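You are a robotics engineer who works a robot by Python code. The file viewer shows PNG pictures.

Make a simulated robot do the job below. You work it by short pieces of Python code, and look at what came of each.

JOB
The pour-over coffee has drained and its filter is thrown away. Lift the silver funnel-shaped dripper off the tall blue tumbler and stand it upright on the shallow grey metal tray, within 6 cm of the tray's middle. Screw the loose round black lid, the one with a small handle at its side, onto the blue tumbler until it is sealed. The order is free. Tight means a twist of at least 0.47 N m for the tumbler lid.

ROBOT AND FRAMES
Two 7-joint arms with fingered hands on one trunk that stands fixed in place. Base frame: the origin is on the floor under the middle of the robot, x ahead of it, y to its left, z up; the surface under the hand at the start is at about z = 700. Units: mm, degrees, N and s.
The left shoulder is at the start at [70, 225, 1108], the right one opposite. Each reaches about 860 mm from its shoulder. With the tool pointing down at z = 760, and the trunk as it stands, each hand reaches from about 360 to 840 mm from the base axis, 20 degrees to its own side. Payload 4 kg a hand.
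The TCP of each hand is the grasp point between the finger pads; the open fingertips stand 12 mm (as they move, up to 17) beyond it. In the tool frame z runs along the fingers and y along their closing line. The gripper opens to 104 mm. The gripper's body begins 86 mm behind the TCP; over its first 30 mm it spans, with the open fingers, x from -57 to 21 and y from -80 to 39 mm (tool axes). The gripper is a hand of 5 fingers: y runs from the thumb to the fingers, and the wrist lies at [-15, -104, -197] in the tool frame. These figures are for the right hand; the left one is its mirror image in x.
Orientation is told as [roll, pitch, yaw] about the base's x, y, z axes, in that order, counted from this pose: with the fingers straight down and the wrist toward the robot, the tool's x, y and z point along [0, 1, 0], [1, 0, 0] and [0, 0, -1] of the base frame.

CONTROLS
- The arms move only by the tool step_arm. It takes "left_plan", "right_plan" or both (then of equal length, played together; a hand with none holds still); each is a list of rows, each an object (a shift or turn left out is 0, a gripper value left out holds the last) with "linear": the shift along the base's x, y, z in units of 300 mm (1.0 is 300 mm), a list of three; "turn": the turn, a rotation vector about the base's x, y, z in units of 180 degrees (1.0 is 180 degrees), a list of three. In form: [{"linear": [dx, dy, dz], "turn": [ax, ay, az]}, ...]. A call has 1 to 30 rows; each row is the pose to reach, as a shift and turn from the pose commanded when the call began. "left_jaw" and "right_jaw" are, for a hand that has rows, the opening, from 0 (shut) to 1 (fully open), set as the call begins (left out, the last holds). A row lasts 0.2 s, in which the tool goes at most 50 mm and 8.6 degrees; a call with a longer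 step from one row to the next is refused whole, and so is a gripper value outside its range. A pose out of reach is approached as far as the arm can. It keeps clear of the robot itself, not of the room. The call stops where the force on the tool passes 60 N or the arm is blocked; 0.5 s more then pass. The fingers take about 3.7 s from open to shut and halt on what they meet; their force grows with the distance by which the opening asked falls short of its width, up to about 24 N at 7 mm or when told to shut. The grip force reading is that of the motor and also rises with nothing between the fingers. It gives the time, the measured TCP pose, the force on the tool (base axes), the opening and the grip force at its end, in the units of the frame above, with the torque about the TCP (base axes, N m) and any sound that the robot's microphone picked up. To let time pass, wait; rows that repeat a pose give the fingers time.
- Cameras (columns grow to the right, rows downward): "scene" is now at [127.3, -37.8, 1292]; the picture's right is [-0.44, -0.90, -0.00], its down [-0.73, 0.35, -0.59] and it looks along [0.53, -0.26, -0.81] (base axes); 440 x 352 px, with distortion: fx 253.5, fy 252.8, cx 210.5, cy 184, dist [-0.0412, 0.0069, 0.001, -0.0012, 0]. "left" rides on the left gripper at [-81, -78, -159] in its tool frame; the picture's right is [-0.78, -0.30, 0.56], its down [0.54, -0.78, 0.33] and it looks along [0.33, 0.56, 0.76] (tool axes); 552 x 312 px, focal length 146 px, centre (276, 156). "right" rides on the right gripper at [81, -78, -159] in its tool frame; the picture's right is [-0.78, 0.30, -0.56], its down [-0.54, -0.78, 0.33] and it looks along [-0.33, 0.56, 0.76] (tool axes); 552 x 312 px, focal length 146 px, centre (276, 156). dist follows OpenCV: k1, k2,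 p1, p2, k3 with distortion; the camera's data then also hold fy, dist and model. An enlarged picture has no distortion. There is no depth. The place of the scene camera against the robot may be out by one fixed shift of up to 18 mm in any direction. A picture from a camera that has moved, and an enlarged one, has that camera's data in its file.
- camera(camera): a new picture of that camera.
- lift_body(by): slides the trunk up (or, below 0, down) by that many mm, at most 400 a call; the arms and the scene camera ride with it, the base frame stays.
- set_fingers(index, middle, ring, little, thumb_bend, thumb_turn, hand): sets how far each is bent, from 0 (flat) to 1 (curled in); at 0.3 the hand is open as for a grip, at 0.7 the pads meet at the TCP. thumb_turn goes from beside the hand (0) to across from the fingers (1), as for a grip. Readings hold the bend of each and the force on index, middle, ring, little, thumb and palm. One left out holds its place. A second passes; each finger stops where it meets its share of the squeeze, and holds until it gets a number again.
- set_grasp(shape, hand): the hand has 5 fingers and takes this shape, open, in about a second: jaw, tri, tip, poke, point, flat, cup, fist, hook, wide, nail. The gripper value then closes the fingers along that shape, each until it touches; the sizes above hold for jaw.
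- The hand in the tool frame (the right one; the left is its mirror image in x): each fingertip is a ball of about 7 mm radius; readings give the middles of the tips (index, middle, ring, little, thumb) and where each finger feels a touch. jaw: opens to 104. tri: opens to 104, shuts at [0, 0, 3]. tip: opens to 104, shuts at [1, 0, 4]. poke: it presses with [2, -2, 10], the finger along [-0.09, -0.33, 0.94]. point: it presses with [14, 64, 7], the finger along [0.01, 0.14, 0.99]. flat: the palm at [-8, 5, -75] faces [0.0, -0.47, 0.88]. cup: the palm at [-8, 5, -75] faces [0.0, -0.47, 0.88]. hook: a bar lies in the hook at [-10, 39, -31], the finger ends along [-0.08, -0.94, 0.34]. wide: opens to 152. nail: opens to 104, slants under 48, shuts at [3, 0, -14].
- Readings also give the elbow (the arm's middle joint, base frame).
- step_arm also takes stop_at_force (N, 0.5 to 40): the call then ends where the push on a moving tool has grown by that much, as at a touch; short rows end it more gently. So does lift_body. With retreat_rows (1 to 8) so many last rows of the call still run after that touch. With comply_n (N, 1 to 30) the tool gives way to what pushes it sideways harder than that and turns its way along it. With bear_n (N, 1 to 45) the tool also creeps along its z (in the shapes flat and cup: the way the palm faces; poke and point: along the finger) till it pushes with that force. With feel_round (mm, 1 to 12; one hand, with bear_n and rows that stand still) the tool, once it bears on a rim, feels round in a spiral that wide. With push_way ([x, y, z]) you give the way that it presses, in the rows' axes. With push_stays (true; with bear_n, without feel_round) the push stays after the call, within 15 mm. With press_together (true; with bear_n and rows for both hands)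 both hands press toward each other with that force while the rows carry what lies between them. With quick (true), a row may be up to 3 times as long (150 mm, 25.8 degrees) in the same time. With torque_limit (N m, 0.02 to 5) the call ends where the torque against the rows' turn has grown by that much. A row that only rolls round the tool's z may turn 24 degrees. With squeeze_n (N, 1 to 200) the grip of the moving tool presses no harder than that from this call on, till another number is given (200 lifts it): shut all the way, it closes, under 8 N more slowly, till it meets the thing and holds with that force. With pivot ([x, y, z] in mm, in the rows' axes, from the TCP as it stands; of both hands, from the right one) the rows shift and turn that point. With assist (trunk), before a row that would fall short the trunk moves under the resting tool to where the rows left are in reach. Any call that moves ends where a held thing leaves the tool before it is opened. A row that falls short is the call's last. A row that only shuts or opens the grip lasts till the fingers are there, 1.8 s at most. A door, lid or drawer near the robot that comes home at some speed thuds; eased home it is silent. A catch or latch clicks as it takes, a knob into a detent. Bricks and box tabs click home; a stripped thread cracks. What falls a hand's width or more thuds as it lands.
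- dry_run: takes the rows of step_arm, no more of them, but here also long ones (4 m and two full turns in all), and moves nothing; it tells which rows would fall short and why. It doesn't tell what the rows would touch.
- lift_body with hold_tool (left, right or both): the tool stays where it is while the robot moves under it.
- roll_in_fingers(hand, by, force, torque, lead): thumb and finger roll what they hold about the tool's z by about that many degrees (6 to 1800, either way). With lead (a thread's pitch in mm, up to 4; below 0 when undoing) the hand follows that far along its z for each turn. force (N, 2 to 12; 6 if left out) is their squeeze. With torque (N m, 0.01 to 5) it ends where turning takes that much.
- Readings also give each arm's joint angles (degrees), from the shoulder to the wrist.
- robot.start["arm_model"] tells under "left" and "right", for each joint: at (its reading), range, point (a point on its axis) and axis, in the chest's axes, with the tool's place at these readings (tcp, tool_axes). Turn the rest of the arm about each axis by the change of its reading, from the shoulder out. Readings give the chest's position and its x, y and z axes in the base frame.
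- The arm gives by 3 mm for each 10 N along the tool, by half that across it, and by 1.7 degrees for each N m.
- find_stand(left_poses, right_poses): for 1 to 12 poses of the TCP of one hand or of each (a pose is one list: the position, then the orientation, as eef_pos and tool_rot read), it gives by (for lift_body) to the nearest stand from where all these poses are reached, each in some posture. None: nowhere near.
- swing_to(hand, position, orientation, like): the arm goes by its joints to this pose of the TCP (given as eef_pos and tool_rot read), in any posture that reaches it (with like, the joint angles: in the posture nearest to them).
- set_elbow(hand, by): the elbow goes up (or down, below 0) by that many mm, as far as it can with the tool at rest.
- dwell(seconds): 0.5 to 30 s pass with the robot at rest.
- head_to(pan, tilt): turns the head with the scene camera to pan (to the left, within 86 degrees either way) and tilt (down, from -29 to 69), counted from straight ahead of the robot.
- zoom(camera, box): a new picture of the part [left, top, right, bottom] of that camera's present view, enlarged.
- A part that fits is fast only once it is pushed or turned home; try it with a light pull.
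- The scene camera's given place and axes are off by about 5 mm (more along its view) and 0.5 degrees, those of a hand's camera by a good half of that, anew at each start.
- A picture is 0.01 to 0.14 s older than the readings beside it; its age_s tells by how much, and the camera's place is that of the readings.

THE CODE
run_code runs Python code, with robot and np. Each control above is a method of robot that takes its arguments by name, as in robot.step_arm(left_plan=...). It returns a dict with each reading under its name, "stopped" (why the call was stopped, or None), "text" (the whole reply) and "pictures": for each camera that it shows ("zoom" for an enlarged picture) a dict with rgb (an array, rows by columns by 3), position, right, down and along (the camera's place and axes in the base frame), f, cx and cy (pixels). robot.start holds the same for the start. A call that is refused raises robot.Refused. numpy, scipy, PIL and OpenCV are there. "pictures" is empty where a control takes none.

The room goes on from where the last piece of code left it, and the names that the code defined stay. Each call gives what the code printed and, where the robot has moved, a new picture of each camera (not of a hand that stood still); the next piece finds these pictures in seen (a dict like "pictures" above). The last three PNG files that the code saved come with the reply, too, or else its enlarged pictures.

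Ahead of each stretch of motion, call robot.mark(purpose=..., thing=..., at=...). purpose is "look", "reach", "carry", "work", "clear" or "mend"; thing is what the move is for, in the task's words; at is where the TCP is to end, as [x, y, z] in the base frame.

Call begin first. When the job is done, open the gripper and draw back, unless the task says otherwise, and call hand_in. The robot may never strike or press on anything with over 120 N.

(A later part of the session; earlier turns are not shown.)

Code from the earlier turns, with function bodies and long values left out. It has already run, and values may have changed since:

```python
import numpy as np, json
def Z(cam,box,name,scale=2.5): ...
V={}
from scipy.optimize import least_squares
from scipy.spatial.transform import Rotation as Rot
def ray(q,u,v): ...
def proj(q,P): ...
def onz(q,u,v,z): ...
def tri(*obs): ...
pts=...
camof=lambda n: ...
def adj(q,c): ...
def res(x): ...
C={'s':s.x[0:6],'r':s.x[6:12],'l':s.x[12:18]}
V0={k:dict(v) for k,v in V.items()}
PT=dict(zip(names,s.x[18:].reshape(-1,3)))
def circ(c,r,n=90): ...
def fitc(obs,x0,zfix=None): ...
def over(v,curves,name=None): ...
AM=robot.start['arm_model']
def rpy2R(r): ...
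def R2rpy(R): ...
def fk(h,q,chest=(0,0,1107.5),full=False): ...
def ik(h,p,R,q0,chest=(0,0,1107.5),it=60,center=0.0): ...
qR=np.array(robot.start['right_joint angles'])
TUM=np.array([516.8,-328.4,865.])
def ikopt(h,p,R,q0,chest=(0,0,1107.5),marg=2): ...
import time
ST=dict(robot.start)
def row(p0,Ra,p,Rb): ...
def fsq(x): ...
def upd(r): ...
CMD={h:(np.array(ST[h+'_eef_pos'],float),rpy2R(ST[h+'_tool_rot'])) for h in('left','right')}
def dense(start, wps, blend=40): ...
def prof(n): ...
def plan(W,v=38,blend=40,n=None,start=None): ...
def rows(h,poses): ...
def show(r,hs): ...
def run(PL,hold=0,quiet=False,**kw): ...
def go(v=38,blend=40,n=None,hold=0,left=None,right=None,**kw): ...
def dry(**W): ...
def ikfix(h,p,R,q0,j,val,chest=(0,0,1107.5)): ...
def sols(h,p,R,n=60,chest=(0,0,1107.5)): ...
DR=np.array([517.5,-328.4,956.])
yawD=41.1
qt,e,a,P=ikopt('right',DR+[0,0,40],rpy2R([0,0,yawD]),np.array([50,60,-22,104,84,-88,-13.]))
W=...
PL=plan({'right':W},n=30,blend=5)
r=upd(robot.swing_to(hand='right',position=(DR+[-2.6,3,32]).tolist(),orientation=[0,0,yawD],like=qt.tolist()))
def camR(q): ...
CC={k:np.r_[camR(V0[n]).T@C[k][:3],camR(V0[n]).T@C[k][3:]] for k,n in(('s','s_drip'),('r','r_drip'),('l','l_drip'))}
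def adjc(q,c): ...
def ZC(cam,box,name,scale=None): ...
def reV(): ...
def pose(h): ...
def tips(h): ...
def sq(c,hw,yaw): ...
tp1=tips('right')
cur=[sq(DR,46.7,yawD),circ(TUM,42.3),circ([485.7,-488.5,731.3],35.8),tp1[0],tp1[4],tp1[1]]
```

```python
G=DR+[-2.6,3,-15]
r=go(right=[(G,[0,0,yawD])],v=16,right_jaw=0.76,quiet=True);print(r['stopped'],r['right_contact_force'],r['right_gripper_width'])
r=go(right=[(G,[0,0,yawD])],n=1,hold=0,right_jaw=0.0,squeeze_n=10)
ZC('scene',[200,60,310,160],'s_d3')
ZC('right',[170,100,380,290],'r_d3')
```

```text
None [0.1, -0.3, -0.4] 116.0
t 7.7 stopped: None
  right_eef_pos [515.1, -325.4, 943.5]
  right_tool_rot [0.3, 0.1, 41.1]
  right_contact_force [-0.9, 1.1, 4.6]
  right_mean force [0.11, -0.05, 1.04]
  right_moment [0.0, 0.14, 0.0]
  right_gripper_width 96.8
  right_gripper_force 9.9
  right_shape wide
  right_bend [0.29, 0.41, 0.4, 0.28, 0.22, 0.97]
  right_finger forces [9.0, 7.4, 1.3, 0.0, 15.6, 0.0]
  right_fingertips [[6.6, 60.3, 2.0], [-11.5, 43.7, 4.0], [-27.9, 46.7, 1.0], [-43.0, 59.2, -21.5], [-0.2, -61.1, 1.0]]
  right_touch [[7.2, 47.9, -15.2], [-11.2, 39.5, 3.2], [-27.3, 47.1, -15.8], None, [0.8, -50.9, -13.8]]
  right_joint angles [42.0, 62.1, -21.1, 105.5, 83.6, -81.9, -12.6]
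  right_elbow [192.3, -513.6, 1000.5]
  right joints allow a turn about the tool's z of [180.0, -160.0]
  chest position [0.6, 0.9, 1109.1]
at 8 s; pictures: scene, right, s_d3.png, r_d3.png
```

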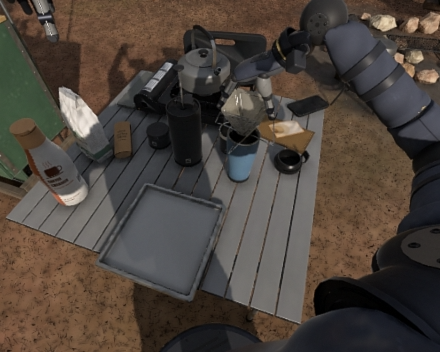

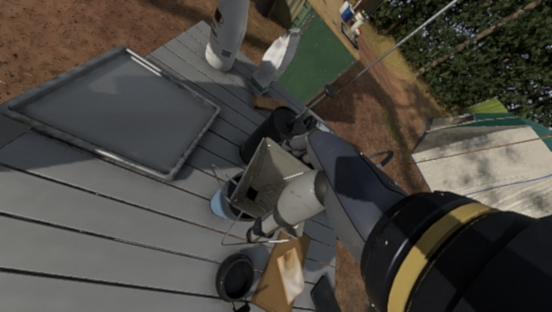

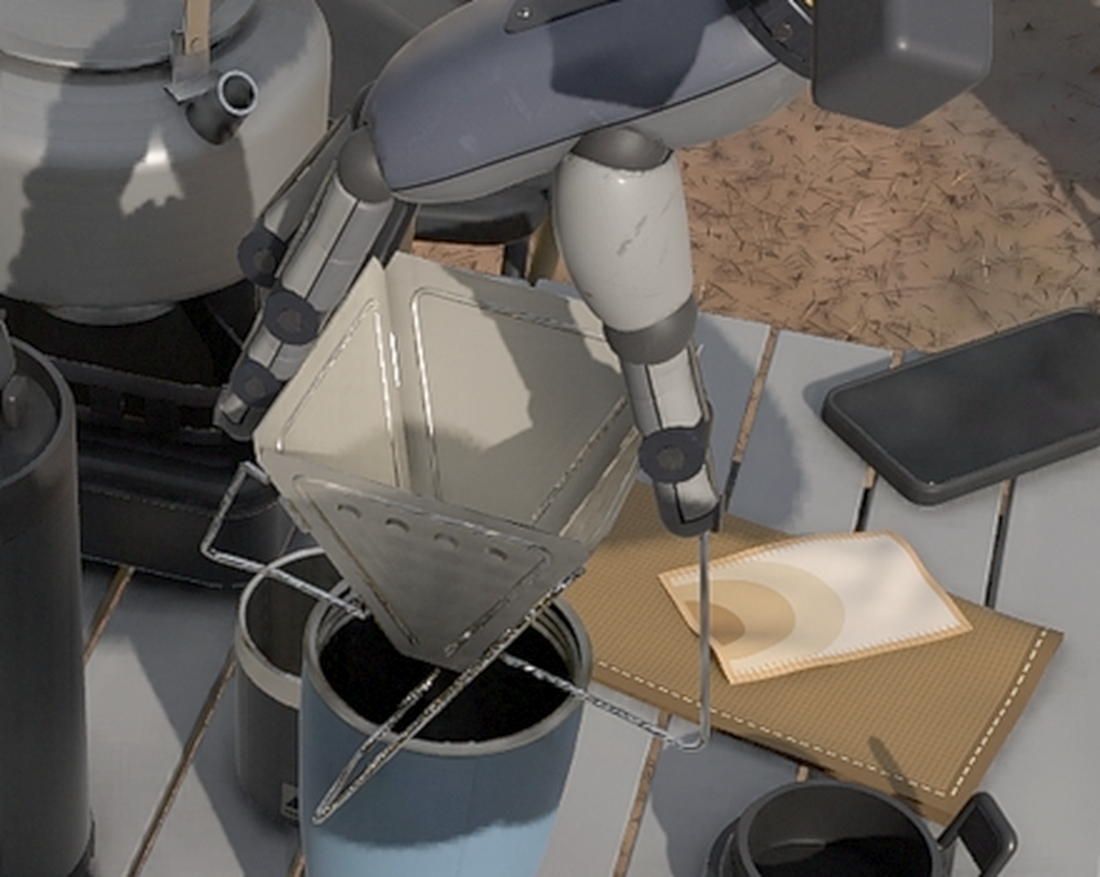

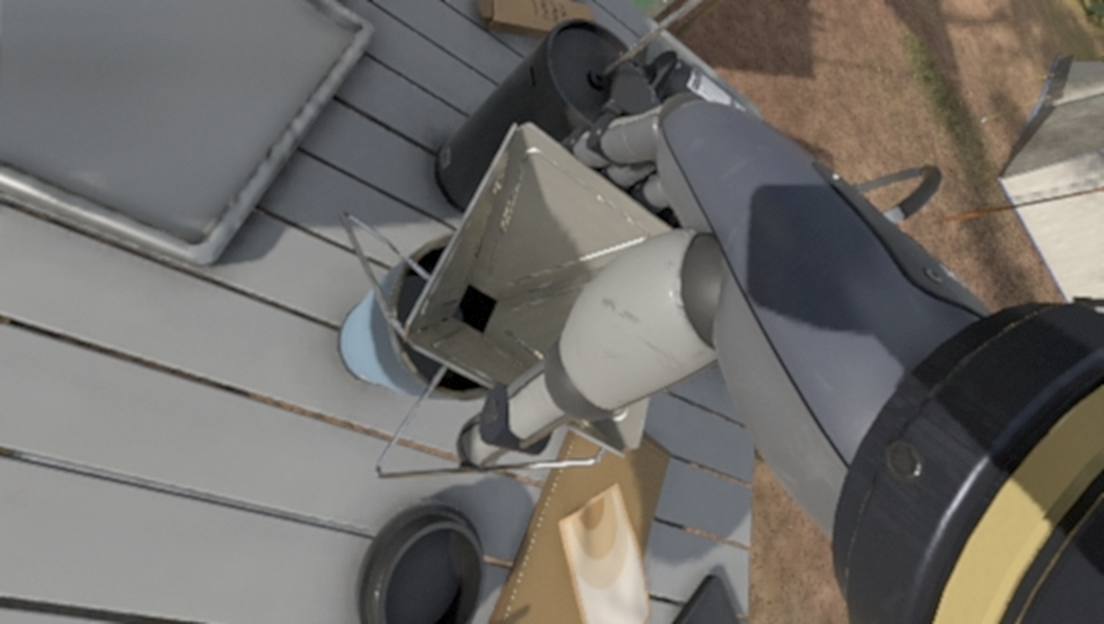

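```python
for beta,y in((80,0),(80,10),(80,20),(80,30),(70,15),(90,15)):
    R=rpy2R([-beta,0,y]);p=np.array([517,-328,785.])
    for cz in(1107,1057):
        q,e,a,P=ikopt('left',p,R,np.array([54,-17,-68,73,14,-59,97.]),chest=(0,0,cz))
        print(beta,y,cz,np.round(q),round(e,1),np.round(P[3]),np.round(P[5]))
    print('   ',dry(left=[([480,-100,1000],[-45,0,-20]),([517,-328,875],[-40,0,-25]),(p,R)],right=[([450,-500,1000],[0,0,41])]*3).split('\n')[0])
```

```text
80 0 1107 [ 28. -17. -53.  58.   4.  -6.  93.] 0.0 [225. 114. 837.] [ 413. -131.  804.]
80 0 1057 [ 30. -15. -55.  67.   2. -15.  98.] 0.0 [235. 124. 789.] [ 413. -131.  804.]
    left hand would fall short: row 3 (row 3: the arm would meet the robot's body; short by 12.0 mm and 6.0 degrees; another posture of the arm reaches the last pose; with assist the robot looks for a place from which the rows are in reach)
80 10 1107 [ 21. -21. -49.  60. -51. -12. 139.] 0.0 [190.  93. 829.] [ 380. -152.  804.]
80 10 1057 [ 21. -21. -49.  69. -29. -19. 115.] 0.0 [191.  93. 779.] [ 380. -152.  804.]
    left hand would fall short: row 3 (row 3: the arm would meet the robot's body; short by 18.0 mm and 11.0 degrees; another posture of the arm reaches the last pose; with assist the robot looks for a place from which the rows are in reach)
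80 20 1107 [ 31. -18. -71.  59. -59. -36. 170.] 0.0 [232. 105. 845.] [ 352. -179.  804.]
80 20 1057 [ 32. -17. -70.  68. -47. -40. 157.] 0.0 [241. 112. 798.] [ 351. -179.  804.]
    left hand would fall short: row 3 (row 3: the arm would meet the robot's body; short by 11.0 mm and 7.0 degrees; the last pose is in reach with the trunk moved by -200.0 mm; with assist the robot looks for a place from which the rows are in reach)
80 30 1107 [ 30. -21. -74.  58. -58. -48. 170.] 5.6 [226.  89. 849.] [ 329. -201.  811.]
80 30 1057 [ 40. -20. -83.  64. -44. -58. 170.] 0.0 [266.  94. 825.] [ 328. -210.  804.]
    left hand would fall short: row 3 (row 3: the arm would meet the robot's body; short by 23.0 mm and 17.0 degrees; the last pose is in reach with the trunk moved by -400.0 mm; with assist the robot looks for a place from which the rows are in reach)
70 15 1107 [ 30. -18. -65.  64. -37. -34. 138.] 0.0 [231. 108. 843.] [ 367. -171.  838.]
70 15 1057 [ 32. -17. -64.  72. -28. -41. 129.] 0.0 [243. 111. 800.] [ 367. -171.  838.]
    every row is in reach
90 15 1107 [ 19. -21. -51.  60. -78. -15. 170.] 8.7 [181.  92. 826.] [ 365. -156.  794.]
90 15 1057 [ 21. -21. -53.  64. -76. -18. 170.] 0.9 [189.  92. 779.] [ 365. -164.  772.]
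    left hand would fall short: row 3 (row 3: the arm would meet the robot's body; short by 22.0 mm and 15.0 degrees; the last pose is in reach with the trunk moved by -100.0 mm; with assist the robot looks for a place from which the rows are in reach)
at 8 s; pictures: scene
```

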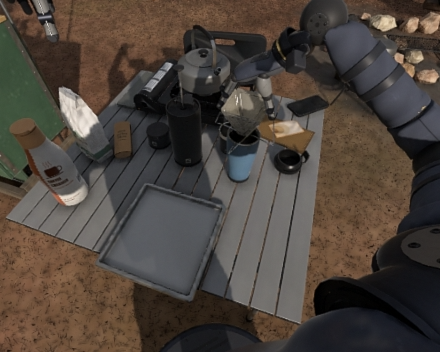

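```python
CMD['right']=(np.array([514.9,-325.4,943.0]),rpy2R([0,0,yawD]))
W=[([514.9,-325.4,985],[0,0,yawD]),([458,-150,975],[0,0,33]),([450,-56.5,880],[0,0,28]),([450,-56.5,794],[0,0,28])]
PL=plan({'right':W},v=32,blend=38)
t=robot.dry_run(right_plan=rows('right',PL['right']))['text'];print(len(PL['right']),t)
if t.startswith('every'):
    robot.mark(purpose='carry',thing='silver funnel-shaped dripper',at=[450,-56.5,781])
    r=run(PL,hold=2)
    ZC('scene',[90,150,240,305],'s_d4')
    ZC('right',[150,80,380,300],'r_d4')
```

```text
17 every row is in reach
right fingertips at the last pose, as now bent (base frame): [[500.0, -23.0, 790.0], [494.0, -46.0, 788.0], [505.0, -59.0, 791.0], [522.0, -67.0, 813.0], [396.0, -85.0, 791.0]]
t 11.6 stopped: None
  right_eef_pos [447.9, -56.8, 791.7]
  right_tool_rot [0.1, -0.1, 28.1]
  right_contact_force [-0.5, -0.5, -0.7]
  right_mean force [0.57, 0.31, -1.12]
  right_moment [0.01, 0.01, -0.04]
  right_gripper_width 96.6
  right_gripper_force 10.4
  right_shape wide
  right_bend [0.29, 0.42, 0.41, 0.28, 0.34, 0.97]
  right_finger forces [11.4, 4.9, 0.6, 0.0, 15.7, 0.0]
  right_fingertips [[6.4, 58.4, 1.7], [-10.1, 43.5, 4.0], [-27.8, 44.8, -0.6], [-43.0, 59.2, -21.5], [-0.2, -61.1, 1.0]]
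  right_touch [[7.2, 46.4, -14.6], [-10.6, 38.7, 2.1], [-27.6, 40.2, -3.1], None, [2.0, -52.0, -13.7]]
  right_joint angles [38.8, 33.9, -57.7, 124.6, 29.2, -82.1, 41.2]
  right_elbow [255.9, -395.8, 892.0]
  right joints allow a turn about the tool's z of [50.0, -220.0]
  chest position [1.5, 0.6, 1106.4]
at 12 s; pictures: scene, right, s_d4.png, r_d4.png
```

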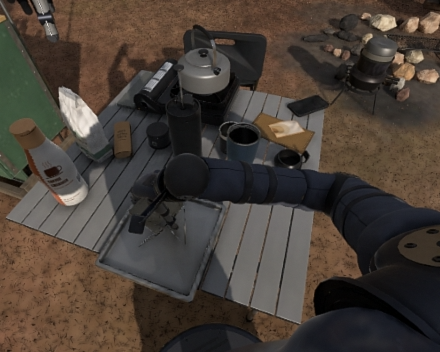

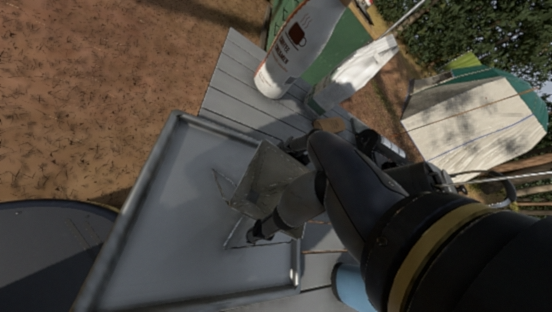

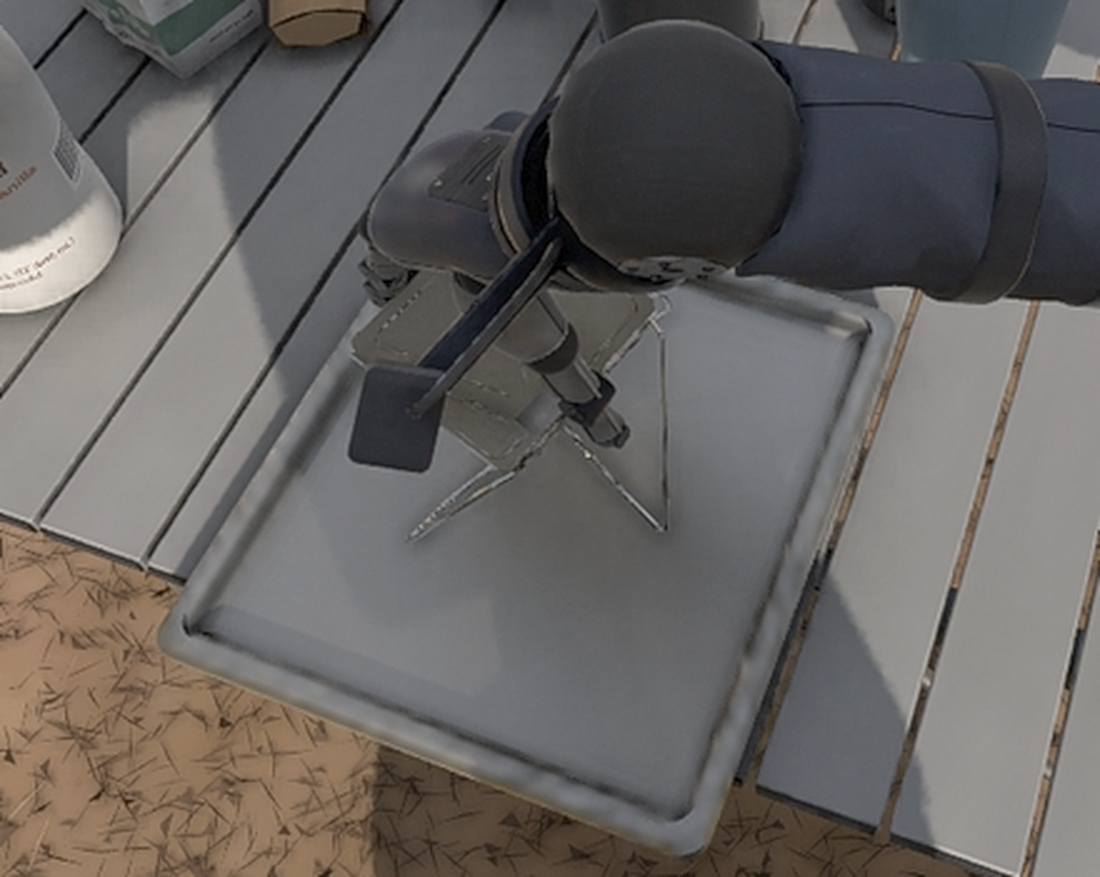

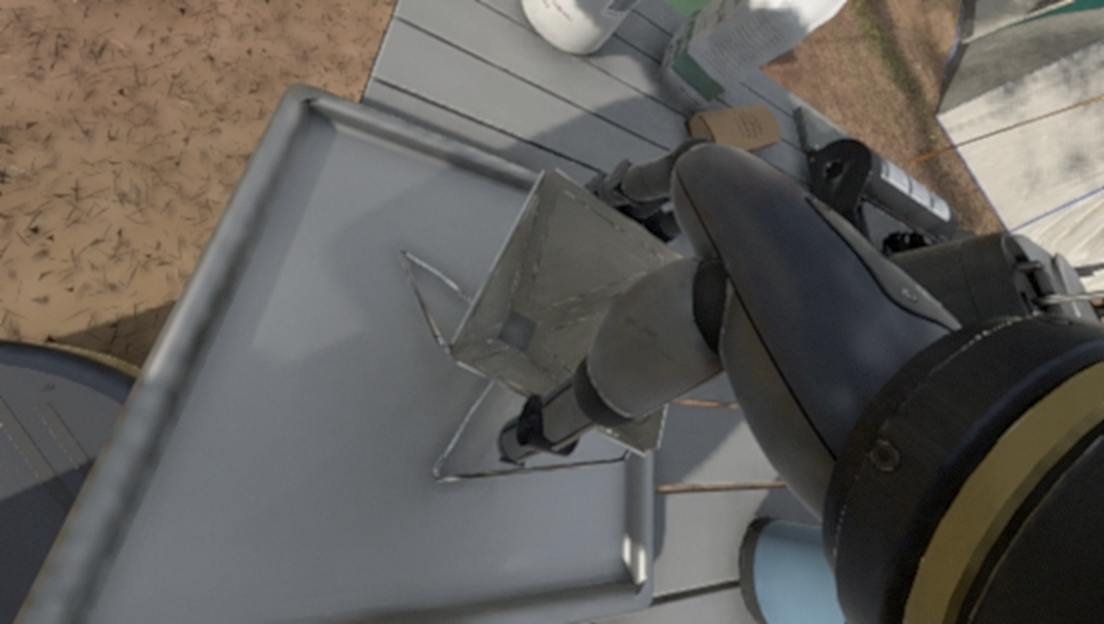

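```python
CMD['right']=(np.array([448.5,-56.6,792.0]),rpy2R([0,0,28]))
r=go(right=[([448.5,-56.6,774],[0,0,28])],v=3,stop_at_force=3)
ZC('scene',[215,110,275,160],'s_tum2')
```

```text
t 13.4 stopped: stopped in row 7 (right hand): the force on the tool changed by as much as was asked; the commanded pose now lies on the row's line, as far along as the tool got
  right_eef_pos [450.7, -56.8, 784.4]
  right_tool_rot [0.2, -0.1, 28.1]
  right_contact_force [-0.5, -0.3, -0.2]
  right_moment [0.11, 0.04, 0.01]
  right_gripper_width 97.4
  right_gripper_force 9.7
  right_shape wide
  right_bend [0.29, 0.42, 0.41, 0.28, 0.34, 0.97]
  right_finger forces [8.6, 5.8, 1.8, 0.0, 14.6, 0.0]
  right_fingertips [[4.9, 59.2, 1.8], [-10.1, 43.5, 4.0], [-27.8, 44.8, -0.6], [-43.0, 59.2, -21.5], [-0.2, -61.1, 1.0]]
  right_touch [[7.4, 46.5, -14.8], [-10.0, 38.2, 3.4], [-28.0, 40.2, -3.5], None, [1.3, -51.9, -13.7]]
  right_joint angles [38.1, 34.1, -57.8, 123.5, 28.8, -80.5, 40.7]
  right_elbow [249.2, -398.3, 891.5]
  right joints allow a turn about the tool's z of [50.0, -220.0]
  chest position [1.3, 0.6, 1106.3]
  stopped in row 7 (right hand) the force on the tool changed by as much as was asked; the commanded pose now lies on the row's line, as far along as the tool got
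at 13 s; pictures: scene, right, s_tum2.png
```

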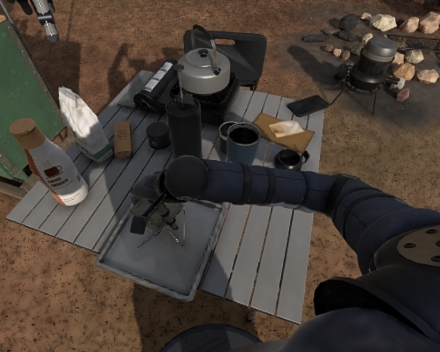

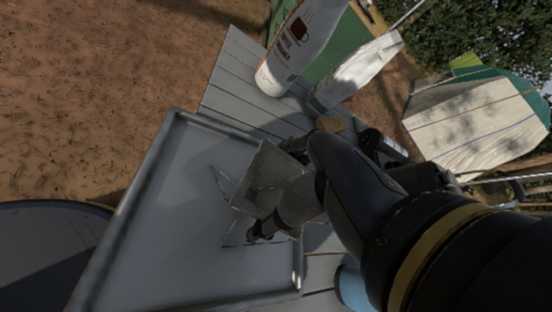

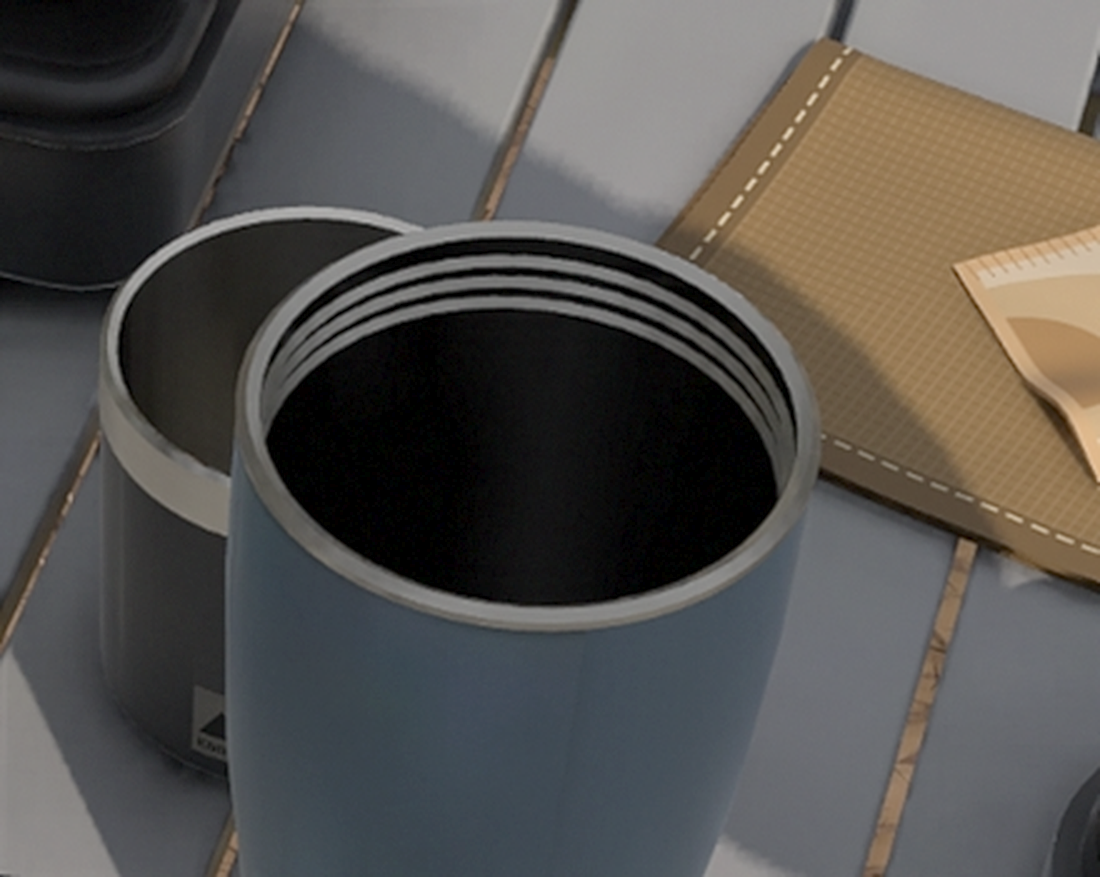

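```python
LID=np.array([486.0,-488.9,705.0]);hAz=-105.6
def Rz(a): return Rot.from_euler('z',a,degrees=True).as_matrix()
def Rx(a): return Rot.from_euler('x',a,degrees=True).as_matrix()
def H(p,R): M=np.eye(4);M[:3,:3]=R;M[:3,3]=p;return M
inv=np.linalg.inv
# lid frame: origin band middle, z to flat top, x to handle
def setup(psi,beta,rel,yL=-30):
    Lid0=H(LID,Rz(hAz)@Rx(180));TR=H([LID[0],LID[1],725],rpy2R([0,0,psi]))
    R_L=inv(TR)@Lid0
    Lid1=H(TUM+[0,0,10],Rz(yL+rel));Rl=rpy2R([-beta,0,yL]);TL=H(Lid1[:3,3]-3*Rl[:,2],Rl)
    return R_L,inv(TL)@Lid1,TR,TL
def hand_opt(psi,beta,rel):
    R_L,L_L,TR,TL=setup(psi,beta,rel)
    qr0=ikopt('right',TR[:3,3],TR[:3,:3],np.array([0,50,10,96,52,-60,-10.]))[0]
    ql0=ikopt('left',TL[:3,3],TL[:3,:3],np.array([70,-16,-76,58,61,-46,53.]))[0]
    rg=np.array(AM['left']['range']);mid=rg.mean(1);hw=(rg[:,1]-rg[:,0])/2
    def f(x):
        Tr,Rr,Pr,_=fk('right',x[:7],full=True);Tl,Rl,Pl,_=fk('left',x[7:],full=True)
        A=H(Tr,Rr)@R_L;B=H(Tl,Rl)@L_L
        r=list(A[:3,3]-B[:3,3])+list(200*Rot.from_matrix(A[:3,:3]@B[:3,:3].T).as_rotvec())
        r+=list(0.01*(x[:7]-qr0))+list(0.01*(x[7:]-ql0))+list(1.5*((x[:7]-mid)/hw)**5)+list(1.5*((x[7:]-mid)/hw)**5)
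        r+=list(1.0*Rot.from_matrix(Rr@TR[:3,:3].T).as_rotvec())+list(1.0*Rot.from_matrix(Rl@TL[:3,:3].T).as_rotvec())
        r+=list(0.01*(A[:3,3]-[450,-90,990]))
        r+=[0.05*max(0,Pr[3,1]+280),0.05*max(0,230-Pl[3,1]),0.05*max(0,930-Pr[5,2]),0.05*max(0,900-Pl[5,2]),0.05*max(0,850-Pr[3,2]),0.05*max(0,850-Pl[3,2])]
        return r
    s=least_squares(f,np.r_[qr0,ql0]);x=s.x
    Tr,Rr,Pr,_=fk('right',x[:7],full=True);Tl,Rl,Pl,_=fk('left',x[7:],full=True)
    print('psi',psi,'rel',rel,'phiL',105.6+psi-rel,'cost',round(s.cost,2));print('  R',np.round(x[:7]),np.round(Tr),np.round(R2rpy(Rr)),'z',Rr[:,2],'el',np.round(Pr[3]),'wr',np.round(Pr[5]))
    print('  L',np.round(x[7:]),np.round(Tl),np.round(R2rpy(Rl)),'z',Rl[:,2],'el',np.round(Pl[3]),'wr',np.round(Pl[5]))
    return x,Tr,Rr
for psi,rel in((15,75),(25,85),(-40,110),(-30,120),(30,-110)):
    hand_opt(psi,33,rel)
```

```text
psi 15 rel 75 phiL 45.599999999999994 cost 5.58
  R [  11.   65.  -36.  124. -104.  -26. -134.] [ 482. -154. 1004.] [ 93. -30. -21.] z [0.33 0.94 0.05] el [ 114. -519.  964.] wr [ 340. -309.  929.]
  L [ 34.  19. -55. 104.  82.  -6.  80.] [ 490. -133. 1004.] [-120.   16.  -18.] z [-0.15 -0.86  0.48] el [255. 318. 850.] wr [417.  64. 925.]
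psi 25 rel 85 phiL 45.599999999999994 cost 5.38
  R [  3.  38.  -5. 123. 103. -21.   5.] [ 494. -139. 1016.] [ 82. -33. -10.] z [ 0.25  0.96 -0.12] el [ 103. -428.  849.] wr [ 366. -316.  970.]
  L [  77.   23. -112.  102.  -76.  -53.  -87.] [ 499. -117. 1012.] [-130.   12.  -16.] z [-0.08 -0.78  0.63] el [ 372.  334. 1029.] wr [412.  55. 899.]
psi -40 rel 110 phiL -44.400000000000006 cost 3.65
  R [  9.  36.   0. 123.  90. -57.  87.] [ 477. -131. 1005.] [102.  32.   7.] z [-0.    0.98  0.18] el [ 133. -421.  849.] wr [ 382. -333. 1013.]
  L [ 32.  23. -59. 106.  64.  14.  68.] [ 477. -108. 1007.] [-113.  -11.   -2.] z [-0.11 -0.92  0.38] el [245. 337. 850.] wr [398.  71. 899.]
psi -30 rel 120 phiL -44.400000000000006 cost 3.6
  R [  8.  37.  -0. 121.  95. -53.  78.] [ 474. -130. 1007.] [103.  27.   9.] z [-0.05  0.98  0.2 ] el [ 128. -422.  849.] wr [ 384. -335. 1003.]
  L [ 34.  23. -60. 106.  61.  16.  67.] [ 473. -108. 1010.] [-111.  -16.   -1.] z [-0.11 -0.93  0.35] el [249. 340. 855.] wr [399.  72. 899.]
psi 30 rel -110 phiL 245.6 cost 4.33
  R [ -0.  44. -26. 132.  34.   3. -80.] [ 479. -104.  979.] [-102.  -13.  102.] z [0.97 0.15 0.21] el [  88. -448.  864.] wr [ 306. -237.  929.]
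  L [ 77.  11. -67.  62. 118. -90.  84.] [501. -99. 984.] [-75.  74. -35.] z [-0.75 -0.66 -0.07] el [ 391.  267. 1040.] wr [ 615.   59. 1094.]
at 13 s; pictures: none, as the robot has not moved
```

```python
psi=-22;rel=125;beta=33
CMD['right']=(np.array([450.5,-56.8,784.4]),rpy2R([0,0,28]))
W=[([450.5,-56.8,860],[0,0,28]),([420,-200,935],[0,0,15]),([430,-400,935],[0,0,-5]),([486,-489,870],[0,0,-18]),([486,-489,775],[0,0,psi])]
PL=plan({'right':W},v=42,blend=55)
t=robot.dry_run(right_plan=rows('right',PL['right']+[(np.array([486,-489,725.]),rpy2R([0,0,psi]))]))['text'];print(len(PL['right']),t)
if t.startswith('every'):
    robot.mark(purpose='clear',thing='silver funnel-shaped dripper',at=[450.5,-56.8,860])
    r=run({'right':[CMD['right']]},right_jaw=0.84,quiet=True);print(r['right_gripper_width'],r['right_fingertips'],r['right_finger forces'])
    if max(r['right_finger forces'])<0.5 and r['right_gripper_width']>112:
        robot.mark(purpose='reach',thing='round black lid',at=[486,-489,725])
        r=run(PL,quiet=True);print(r['stopped'])
        r=upd(robot.set_grasp(shape='tri',hand='right'));show(r,['right'])
        ZC('scene',[90,150,240,305],'s_d5')
        ZC('scene',[250,100,330,180],'s_l3')
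        ZC('right',[190,120,340,280],'r_l3')
```

```text
19 every row is in reach
right fingertips at the last pose, as now bent (base frame): [[542.0, -506.0, 722.0], [521.0, -515.0, 720.0], [517.0, -532.0, 724.0], [524.0, -551.0, 745.0], [429.0, -466.0, 723.0]]
128.5 [[6.2, 71.1, -4.7], [-11.5, 71.0, -4.2], [-28.0, 70.2, -7.5], [-43.1, 65.7, -25.5], [0.6, -72.1, -5.6]] [0.0, 0.0, 0.0, 0.1, 0.0, 0.1]
None
t 20.2 stopped: None
  right_eef_pos [484.9, -487.2, 772.7]
  right_tool_rot [-0.2, 0.0, -22.0]
  right_contact_force [-0.3, 0.1, 0.6]
  right_moment [0.01, 0.02, 0.02]
  right_gripper_width 98.0
  right_gripper_force 0.1
  right_shape tri
  right_bend [0.31, 0.3, 0.92, 0.92, 0.27, 0.97]
  right_finger forces [0.2, 0.0, 0.1, 0.0, 0.0, 0.0]
  right_fingertips [[8.9, 56.6, 3.7], [-9.4, 60.6, 4.0], [-26.2, -5.5, -50.9], [-37.6, -7.9, -55.1], [0.8, -59.4, 1.0]]
  right_joint angles [13.1, 82.9, -32.4, 106.5, 44.9, -49.9, 59.0]
  right_elbow [94.8, -552.4, 1064.0]
  chest position [1.4, 0.6, 1106.5]
at 20 s; pictures: scene, right, s_d5.png, s_l3.png, r_l3.png
```

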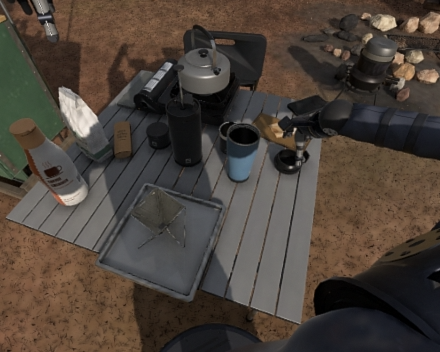

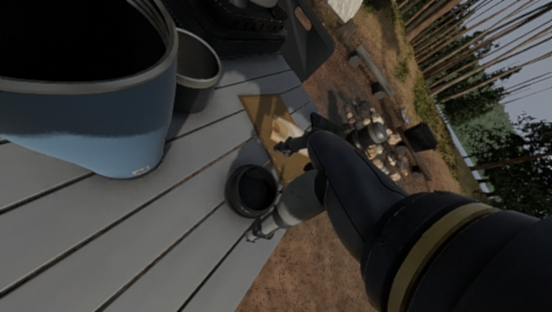

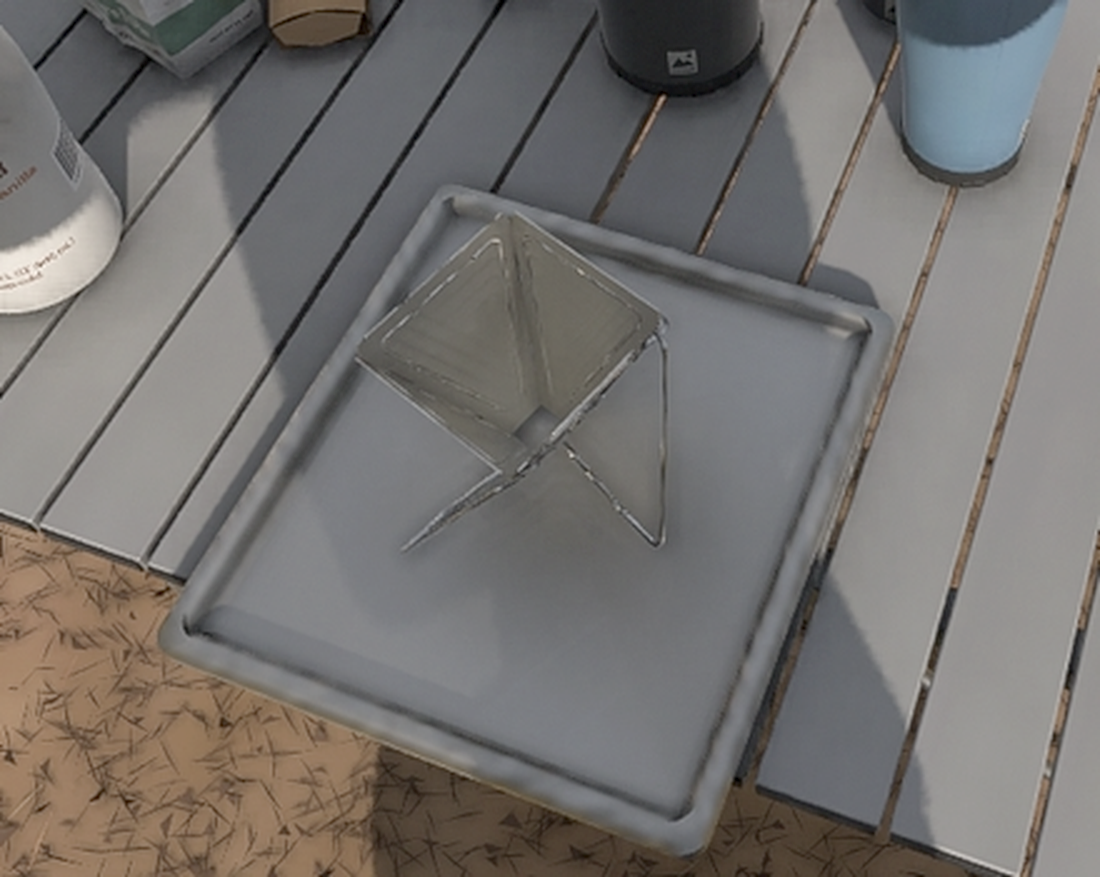

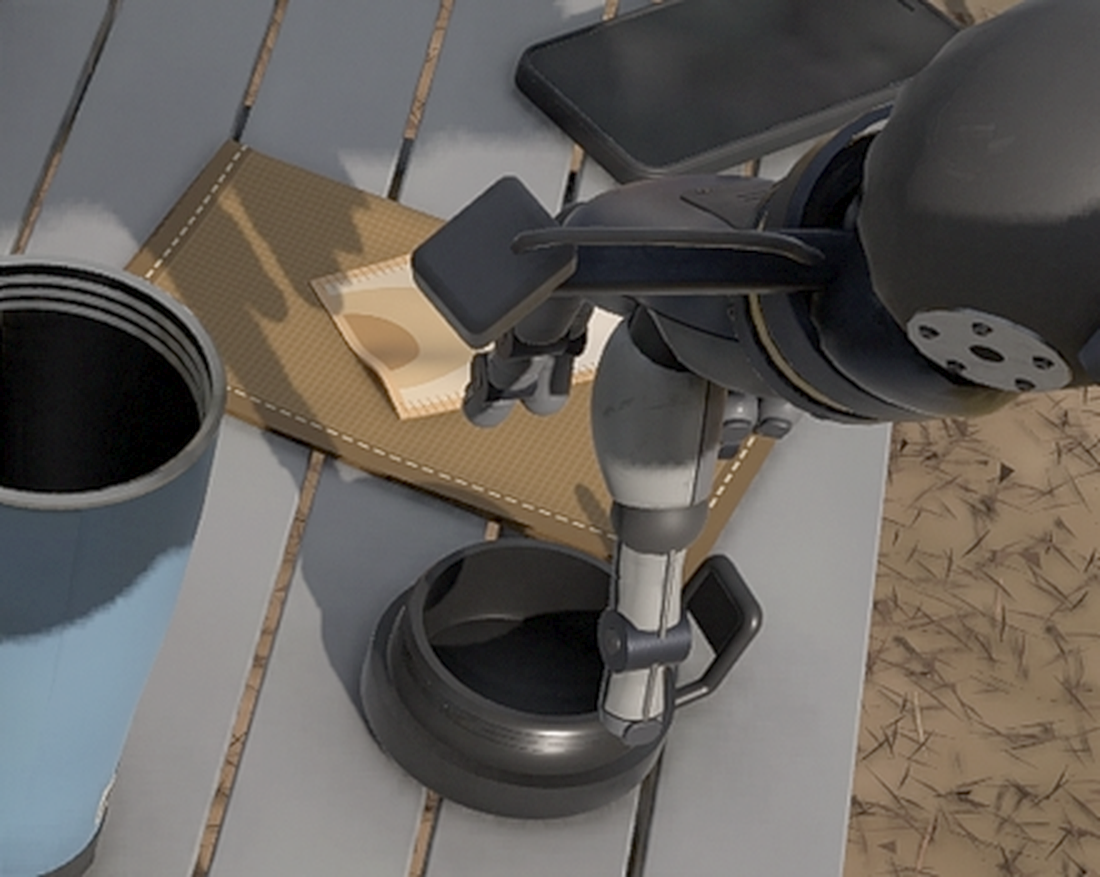

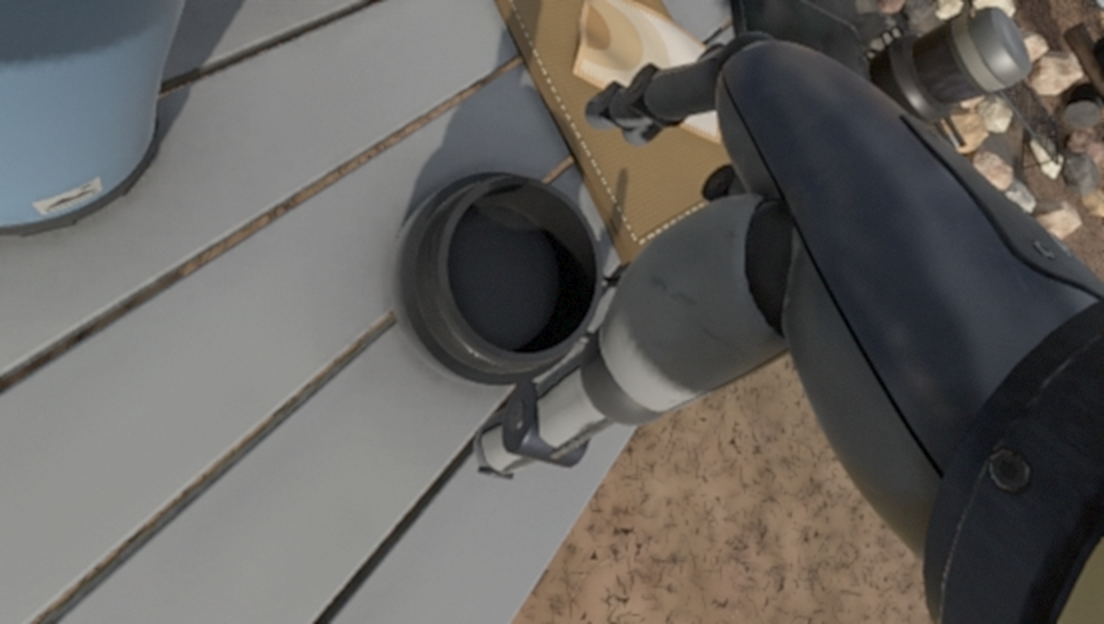

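```python
tp2=tips('right')
ZC('right',[0,0,220,120],'r_t3')
ZC('right',[215,132,310,248],'r_l4')
ZC('left',[460,140,552,210],'l_t3')
print(V['r_l4']['position'],V['r_l3']['position'],V0['r_l4']['position'],pose('right')[0]+pose('right')[1]@[81,-78,-159])
```

```text
[ 445.04 -383.98  930.79] [ 445.04 -383.98  930.79] [ 443.5 -383.2  933.1] [ 443.13 -382.36  931.42]
at 20 s; pictures: r_t3.png, r_l4.png, l_t3.png
```

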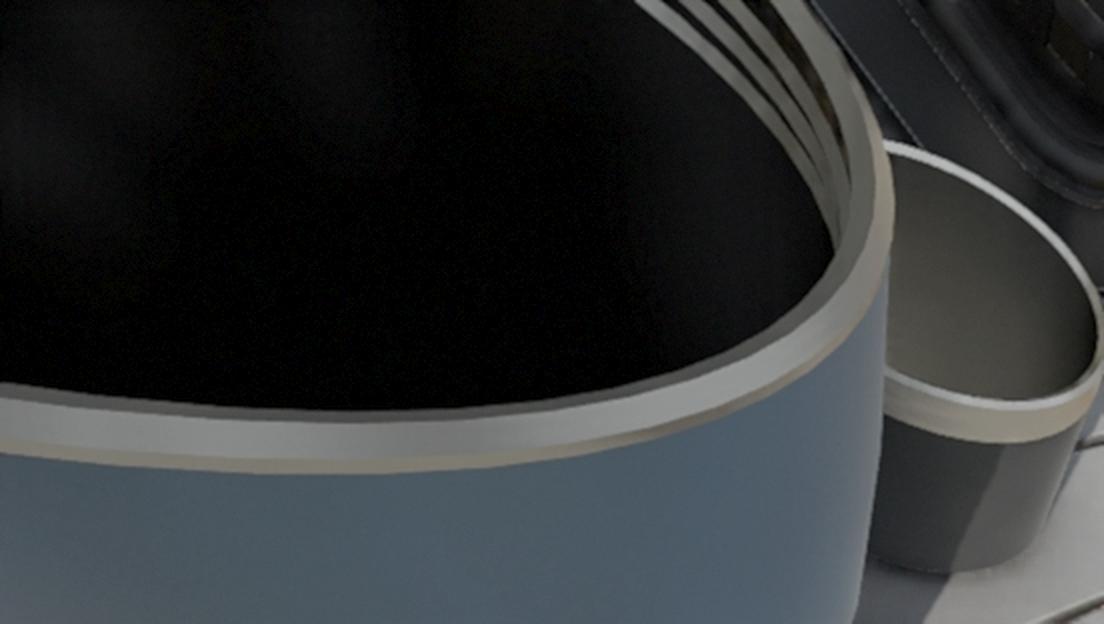

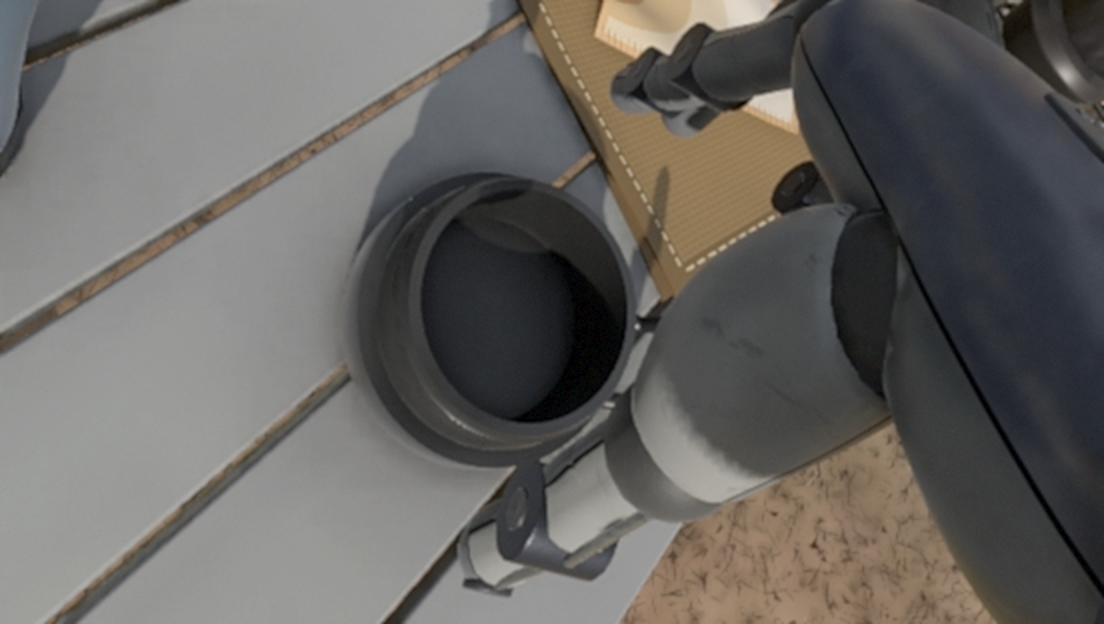

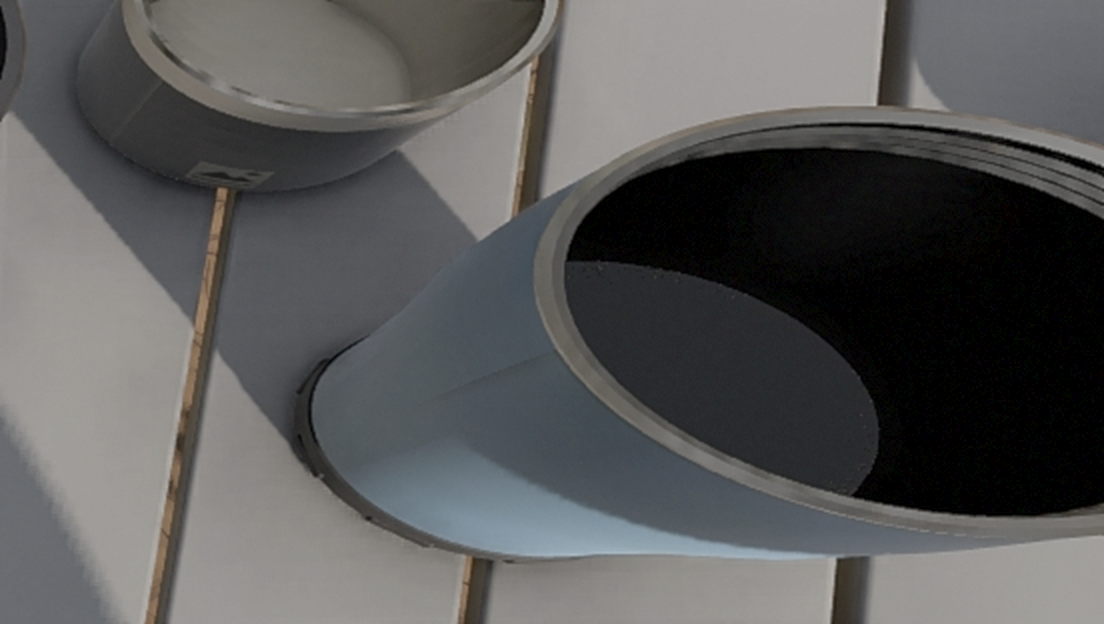

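```python
pts['wal']+= [('r_lid2',717,460),('r_l4',686,270)]
pts['hb']+=[('r_lid2',556,580)];pts['ha']+=[('r_lid2',648,520)]
pts['tFR']+=[('r_d2',203,255)];pts['tFL']+=[('r_d2',347,55)];pts['tNL']+=[('r_d4',311,101)]
pts['fn']+=[('r_d2',324,242)];pts['fr']+=[('r_d2',357,465)]
pts['NL']+=[('r_d2',470,172)];pts['FL']+=[('r_d2',608,264)];pts['NR']+=[('r_d2',372,348)]
known=[('s_d2',168,275,tp1[0]),('s_d2',833,411,tp1[4]),('r_d2',601,105,tp1[0]),('r_d2',472,545,tp1[4]),
       ('s_l3',486,404,tp2[0]),('s_l3',545,393,tp2[1]),('s_l3',631,708,tp2[4]),('r_l4',633,93,tp2[0]),('r_l4',683,116,tp2[1]),('r_l4',492,554,tp2[4])]
circs={'rim':({'s_tum2':[(261,400),(285,490),(350,555),(440,593),(540,605),(650,590),(740,545),(794,440),(765,345),(690,280),(600,245),(500,237),(400,255),(310,305)],
 'r_t3':[(10,383),(200,403),(400,410),(600,391),(720,355),(800,302),(835,255)],
 'l_t3':[(565,275),(590,350),(660,415),(760,468),(880,502),(1000,516),(1090,510),(600,200),(700,146),(850,123),(1000,137),(1090,163)]},[516.8,-328.2,865.9,38.5]),
 'lid':({'s_lid':[(270,320),(300,430),(400,505),(560,535),(700,495),(762,385),(720,275),(600,195),(470,172),(330,215)],
 'r_lid':[(377,250),(400,340),(470,412),(550,431),(640,395),(682,290),(640,180),(560,115),(500,104),(420,145)],
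 'r_lid2':[(434,320),(450,235),(500,160),(590,112),(650,135),(460,400),(525,431),(600,402),(665,320)],
 'r_l4':[(421,300),(435,245),(475,203),(525,192),(580,215),(618,265),(627,315),(610,375),(570,413),(530,422),(475,405),(435,360)]},[485.6,-488.5,731.2,32.5])}
def bundle():
    global CC,PT,CI
    names=list(pts);P0=np.array([tri(*pts[n])[0] for n in names]);cn=list(circs);nc=len(cn)
    used={o[0] for L in pts.values() for o in L}|{k[0] for k in known}|{v for c in circs.values() for v in c[0]}
    key=lambda v:(v[0],tuple(np.round(np.array(V0[v]['position'])/(50 if v[0]=='s' else 1))))
    ks=sorted({key(v) for v in used});nk=len(ks)
    def res(x):
        Cc={'s':x[0:6],'r':x[6:12],'l':x[12:18]};Dk=x[18:18+6*nk].reshape(-1,6);Ci=x[18+6*nk:18+6*nk+4*nc].reshape(-1,4);P=x[18+6*nk+4*nc:].reshape(-1,3);r=[]
        W={v:adjc(V0[v],Cc[v[0]]+Dk[ks.index(key(v))]) for v in used}
        for n,p in zip(names,P):
            for (v,u,w) in pts[n]:
                o,d=ray(W[v],u,w);e=p-o;r+=list((e-d*(e@d))/1.0)
        for v,u,w,p in known:
            o,d=ray(W[v],u,w);e=p-o;r+=list((e-d*(e@d))/1.0)
        for n,c in zip(cn,Ci):
            for v,L in circs[n][0].items():
                r+=[(np.linalg.norm(onz(W[v],u,w,c[2])[:2]-c[:2])-c[3])/0.5 for u,w in L]
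        r+=list(x[0:3]/12)+list(x[3:6]/0.4)+list((Dk/[.7,.7,.7,.1,.1,.1]).ravel())
        for k in(6,12): r+=list(x[k:k+3]/2.5)+list(x[k+3:k+6]/0.25)
        return np.array(r)
    s=least_squares(res,np.r_[CC['s'],CC['r'],CC['l'],np.zeros(6*nk),np.ravel([circs[n][1] for n in cn]),P0.ravel()],loss='soft_l1',max_nfev=25)
    CC={'s':s.x[0:6],'r':s.x[6:12],'l':s.x[12:18]};reV()
    CI=dict(zip(cn,s.x[18+6*nk:18+6*nk+4*nc].reshape(-1,4)));PT=dict(zip(names,s.x[18+6*nk+4*nc:].reshape(-1,3)))
    print(CC,np.abs(s.fun).max(),s.fun.std());print(CI);print(ks,s.x[18:18+6*nk].reshape(-1,6))
t=time.time();bundle();print(time.time()-t);print({k:PT[k] for k in('ha','hb','hc','T_sh','T1','T2','tFL','tFR','tNL','tNR','shadow1')})
```

```text
{'s': array([  7.7 , -12.5 ,  -7.41,  -0.  ,   0.  ,   0.3 ]), 'r': array([ 2.59, -0.46,  4.07,  0.02,  0.01,  0.03]), 'l': array([-0.21, -1.89, -3.28, -0.08, -0.03,  0.01])} 3.365581263068094 0.5918567395202652
{'rim': array([ 519.18, -331.3 ,  867.15,   38.72]), 'lid': array([ 488.27, -491.05,  731.06,   32.32])}
[('l', (np.float64(533.0), np.float64(-92.0), np.float64(1313.0))), ('l', (np.float64(533.0), np.float64(-91.0), np.float64(1313.0))), ('r', (np.float64(242.0), np.float64(-341.0), np.float64(1214.0))), ('r', (np.float64(341.0), np.float64(-22.0), np.float64(952.0))), ('r', (np.float64(404.0), np.float64(-317.0), np.float64(1148.0))), ('r', (np.float64(444.0), np.float64(-383.0), np.float64(933.0))), ('s', (np.float64(3.0), np.float64(-1.0), np.float64(26.0)))] [[-0.11 -0.    0.2  -0.   -0.05  0.01]
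 [ 0.1  -0.12 -0.4  -0.01  0.04 -0.  ]
 [ 0.07 -0.23 -0.01  0.02 -0.02  0.07]
 [-0.04  0.17  0.02 -0.01 -0.   -0.01]
 [ 0.14  0.06  0.13 -0.03  0.04 -0.03]
 [-0.03 -0.05  0.03  0.03 -0.01 -0.01]
 [ 0.02 -0.03 -0.02 -0.    0.    0.02]]
2.826894521713257
{'ha': array([ 485.59, -551.03,  733.8 ]), 'hb': array([ 463.27, -546.65,  732.97]), 'hc': array([ 463.42, -538.99,  707.14]), 'T_sh': array([ 553.65, -565.14,  697.11]), 'T1': array([473.4 , 116.07, 698.24]), 'T2': array([268.88, -87.34, 696.99]), 'tFL': array([589.27, -68.83, 719.05]), 'tFR': array([ 427.47, -224.96,  722.65]), 'tNL': array([425.22, 100.68, 718.43]), 'tNR': array([262.96, -58.38, 722.25]), 'shadow1': array([390.  , -17.75, 706.49])}
at 20 s; pictures: none, as the robot has not moved
```

```python
TUM=np.array([519.2,-331.3,867.]);LID=np.array([488.4,-491.1,704.7])
def sync(h): CMD[h]=pose(h)
sync('right')
robot.mark(purpose='reach',thing='round black lid',at=[488.4,-491.1,724.5])
r=go(right=[([488.4,-491.1,755],[0,0,psi]),([488.4,-491.1,724.5],[0,0,psi])],v=14,blend=10,right_jaw=0.92,hold=1)
if r['stopped'] is None and max(r['right_finger forces'])<0.6 and np.linalg.norm(pose('right')[0]-CMD['right'][0])<2.6:
    r=run({'right':[CMD['right']]},right_jaw=0.0,squeeze_n=10)
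ZC('scene',[255,120,325,190],'s_l5')
ZC('right',[215,120,335,260],'r_l5')
```

```text
t 21.9 stopped: None
  right_eef_pos [489.7, -492.5, 725.7]
  right_tool_rot [-0.2, 0.0, -22.0]
  right_contact_force [0.2, 0.0, 0.3]
  right_moment [0.02, 0.01, -0.02]
  right_gripper_width 95.2
  right_gripper_force 0.0
  right_shape tri
  right_bend [0.33, 0.33, 0.95, 0.96, 0.07, 1.0]
  right_finger forces [0.1, 0.0, 0.0, 0.0, 0.1, 0.1]
  right_fingertips [[8.3, 54.5, 4.1], [-8.6, 55.0, 4.0], [-25.2, -7.8, -55.8], [-36.0, -8.0, -61.0], [0.1, -55.6, 2.7]]
  right_joint angles [11.8, 76.8, -34.1, 100.8, 39.6, -46.8, 58.3]
  right_elbow [102.7, -543.4, 1027.7]
  right joints allow a turn about the tool's z of [150.0, -20.0]
  chest position [1.4, 0.5, 1106.5]
t 24.0 stopped: None
  right_eef_pos [489.6, -493.4, 725.7]
  right_tool_rot [0.0, -0.3, -21.9]
  right_contact_force [0.1, 0.6, 2.7]
  right_mean force [-0.38, -0.03, 1.22]
  right_moment [-0.07, -0.1, -0.01]
  right_gripper_width 67.0
  right_gripper_force 10.4
  right_shape tri
  right_bend [0.45, 0.43, 0.98, 0.99, 0.45, 0.99]
  right_finger forces [2.5, 7.1, 0.0, 0.0, 9.4, 0.1]
  right_fingertips [[9.2, 38.1, 3.9], [-9.1, 41.9, 4.4], [-24.7, -7.4, -60.3], [-35.9, -7.3, -65.6], [0.1, -41.4, 2.4]]
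  right_touch [[8.3, 38.8, 10.3], [-6.3, 41.7, 11.0], None, None, [1.0, -35.4, 3.9]]
  right_joint angles [11.7, 76.8, -34.1, 100.8, 39.4, -46.7, 58.5]
  right_elbow [102.7, -543.4, 1027.7]
  right joints allow a turn about the tool's z of [150.0, -20.0]
  chest position [1.1, 0.8, 1106.6]
at 24 s; pictures: scene, right, s_l5.png, r_l5.png
```

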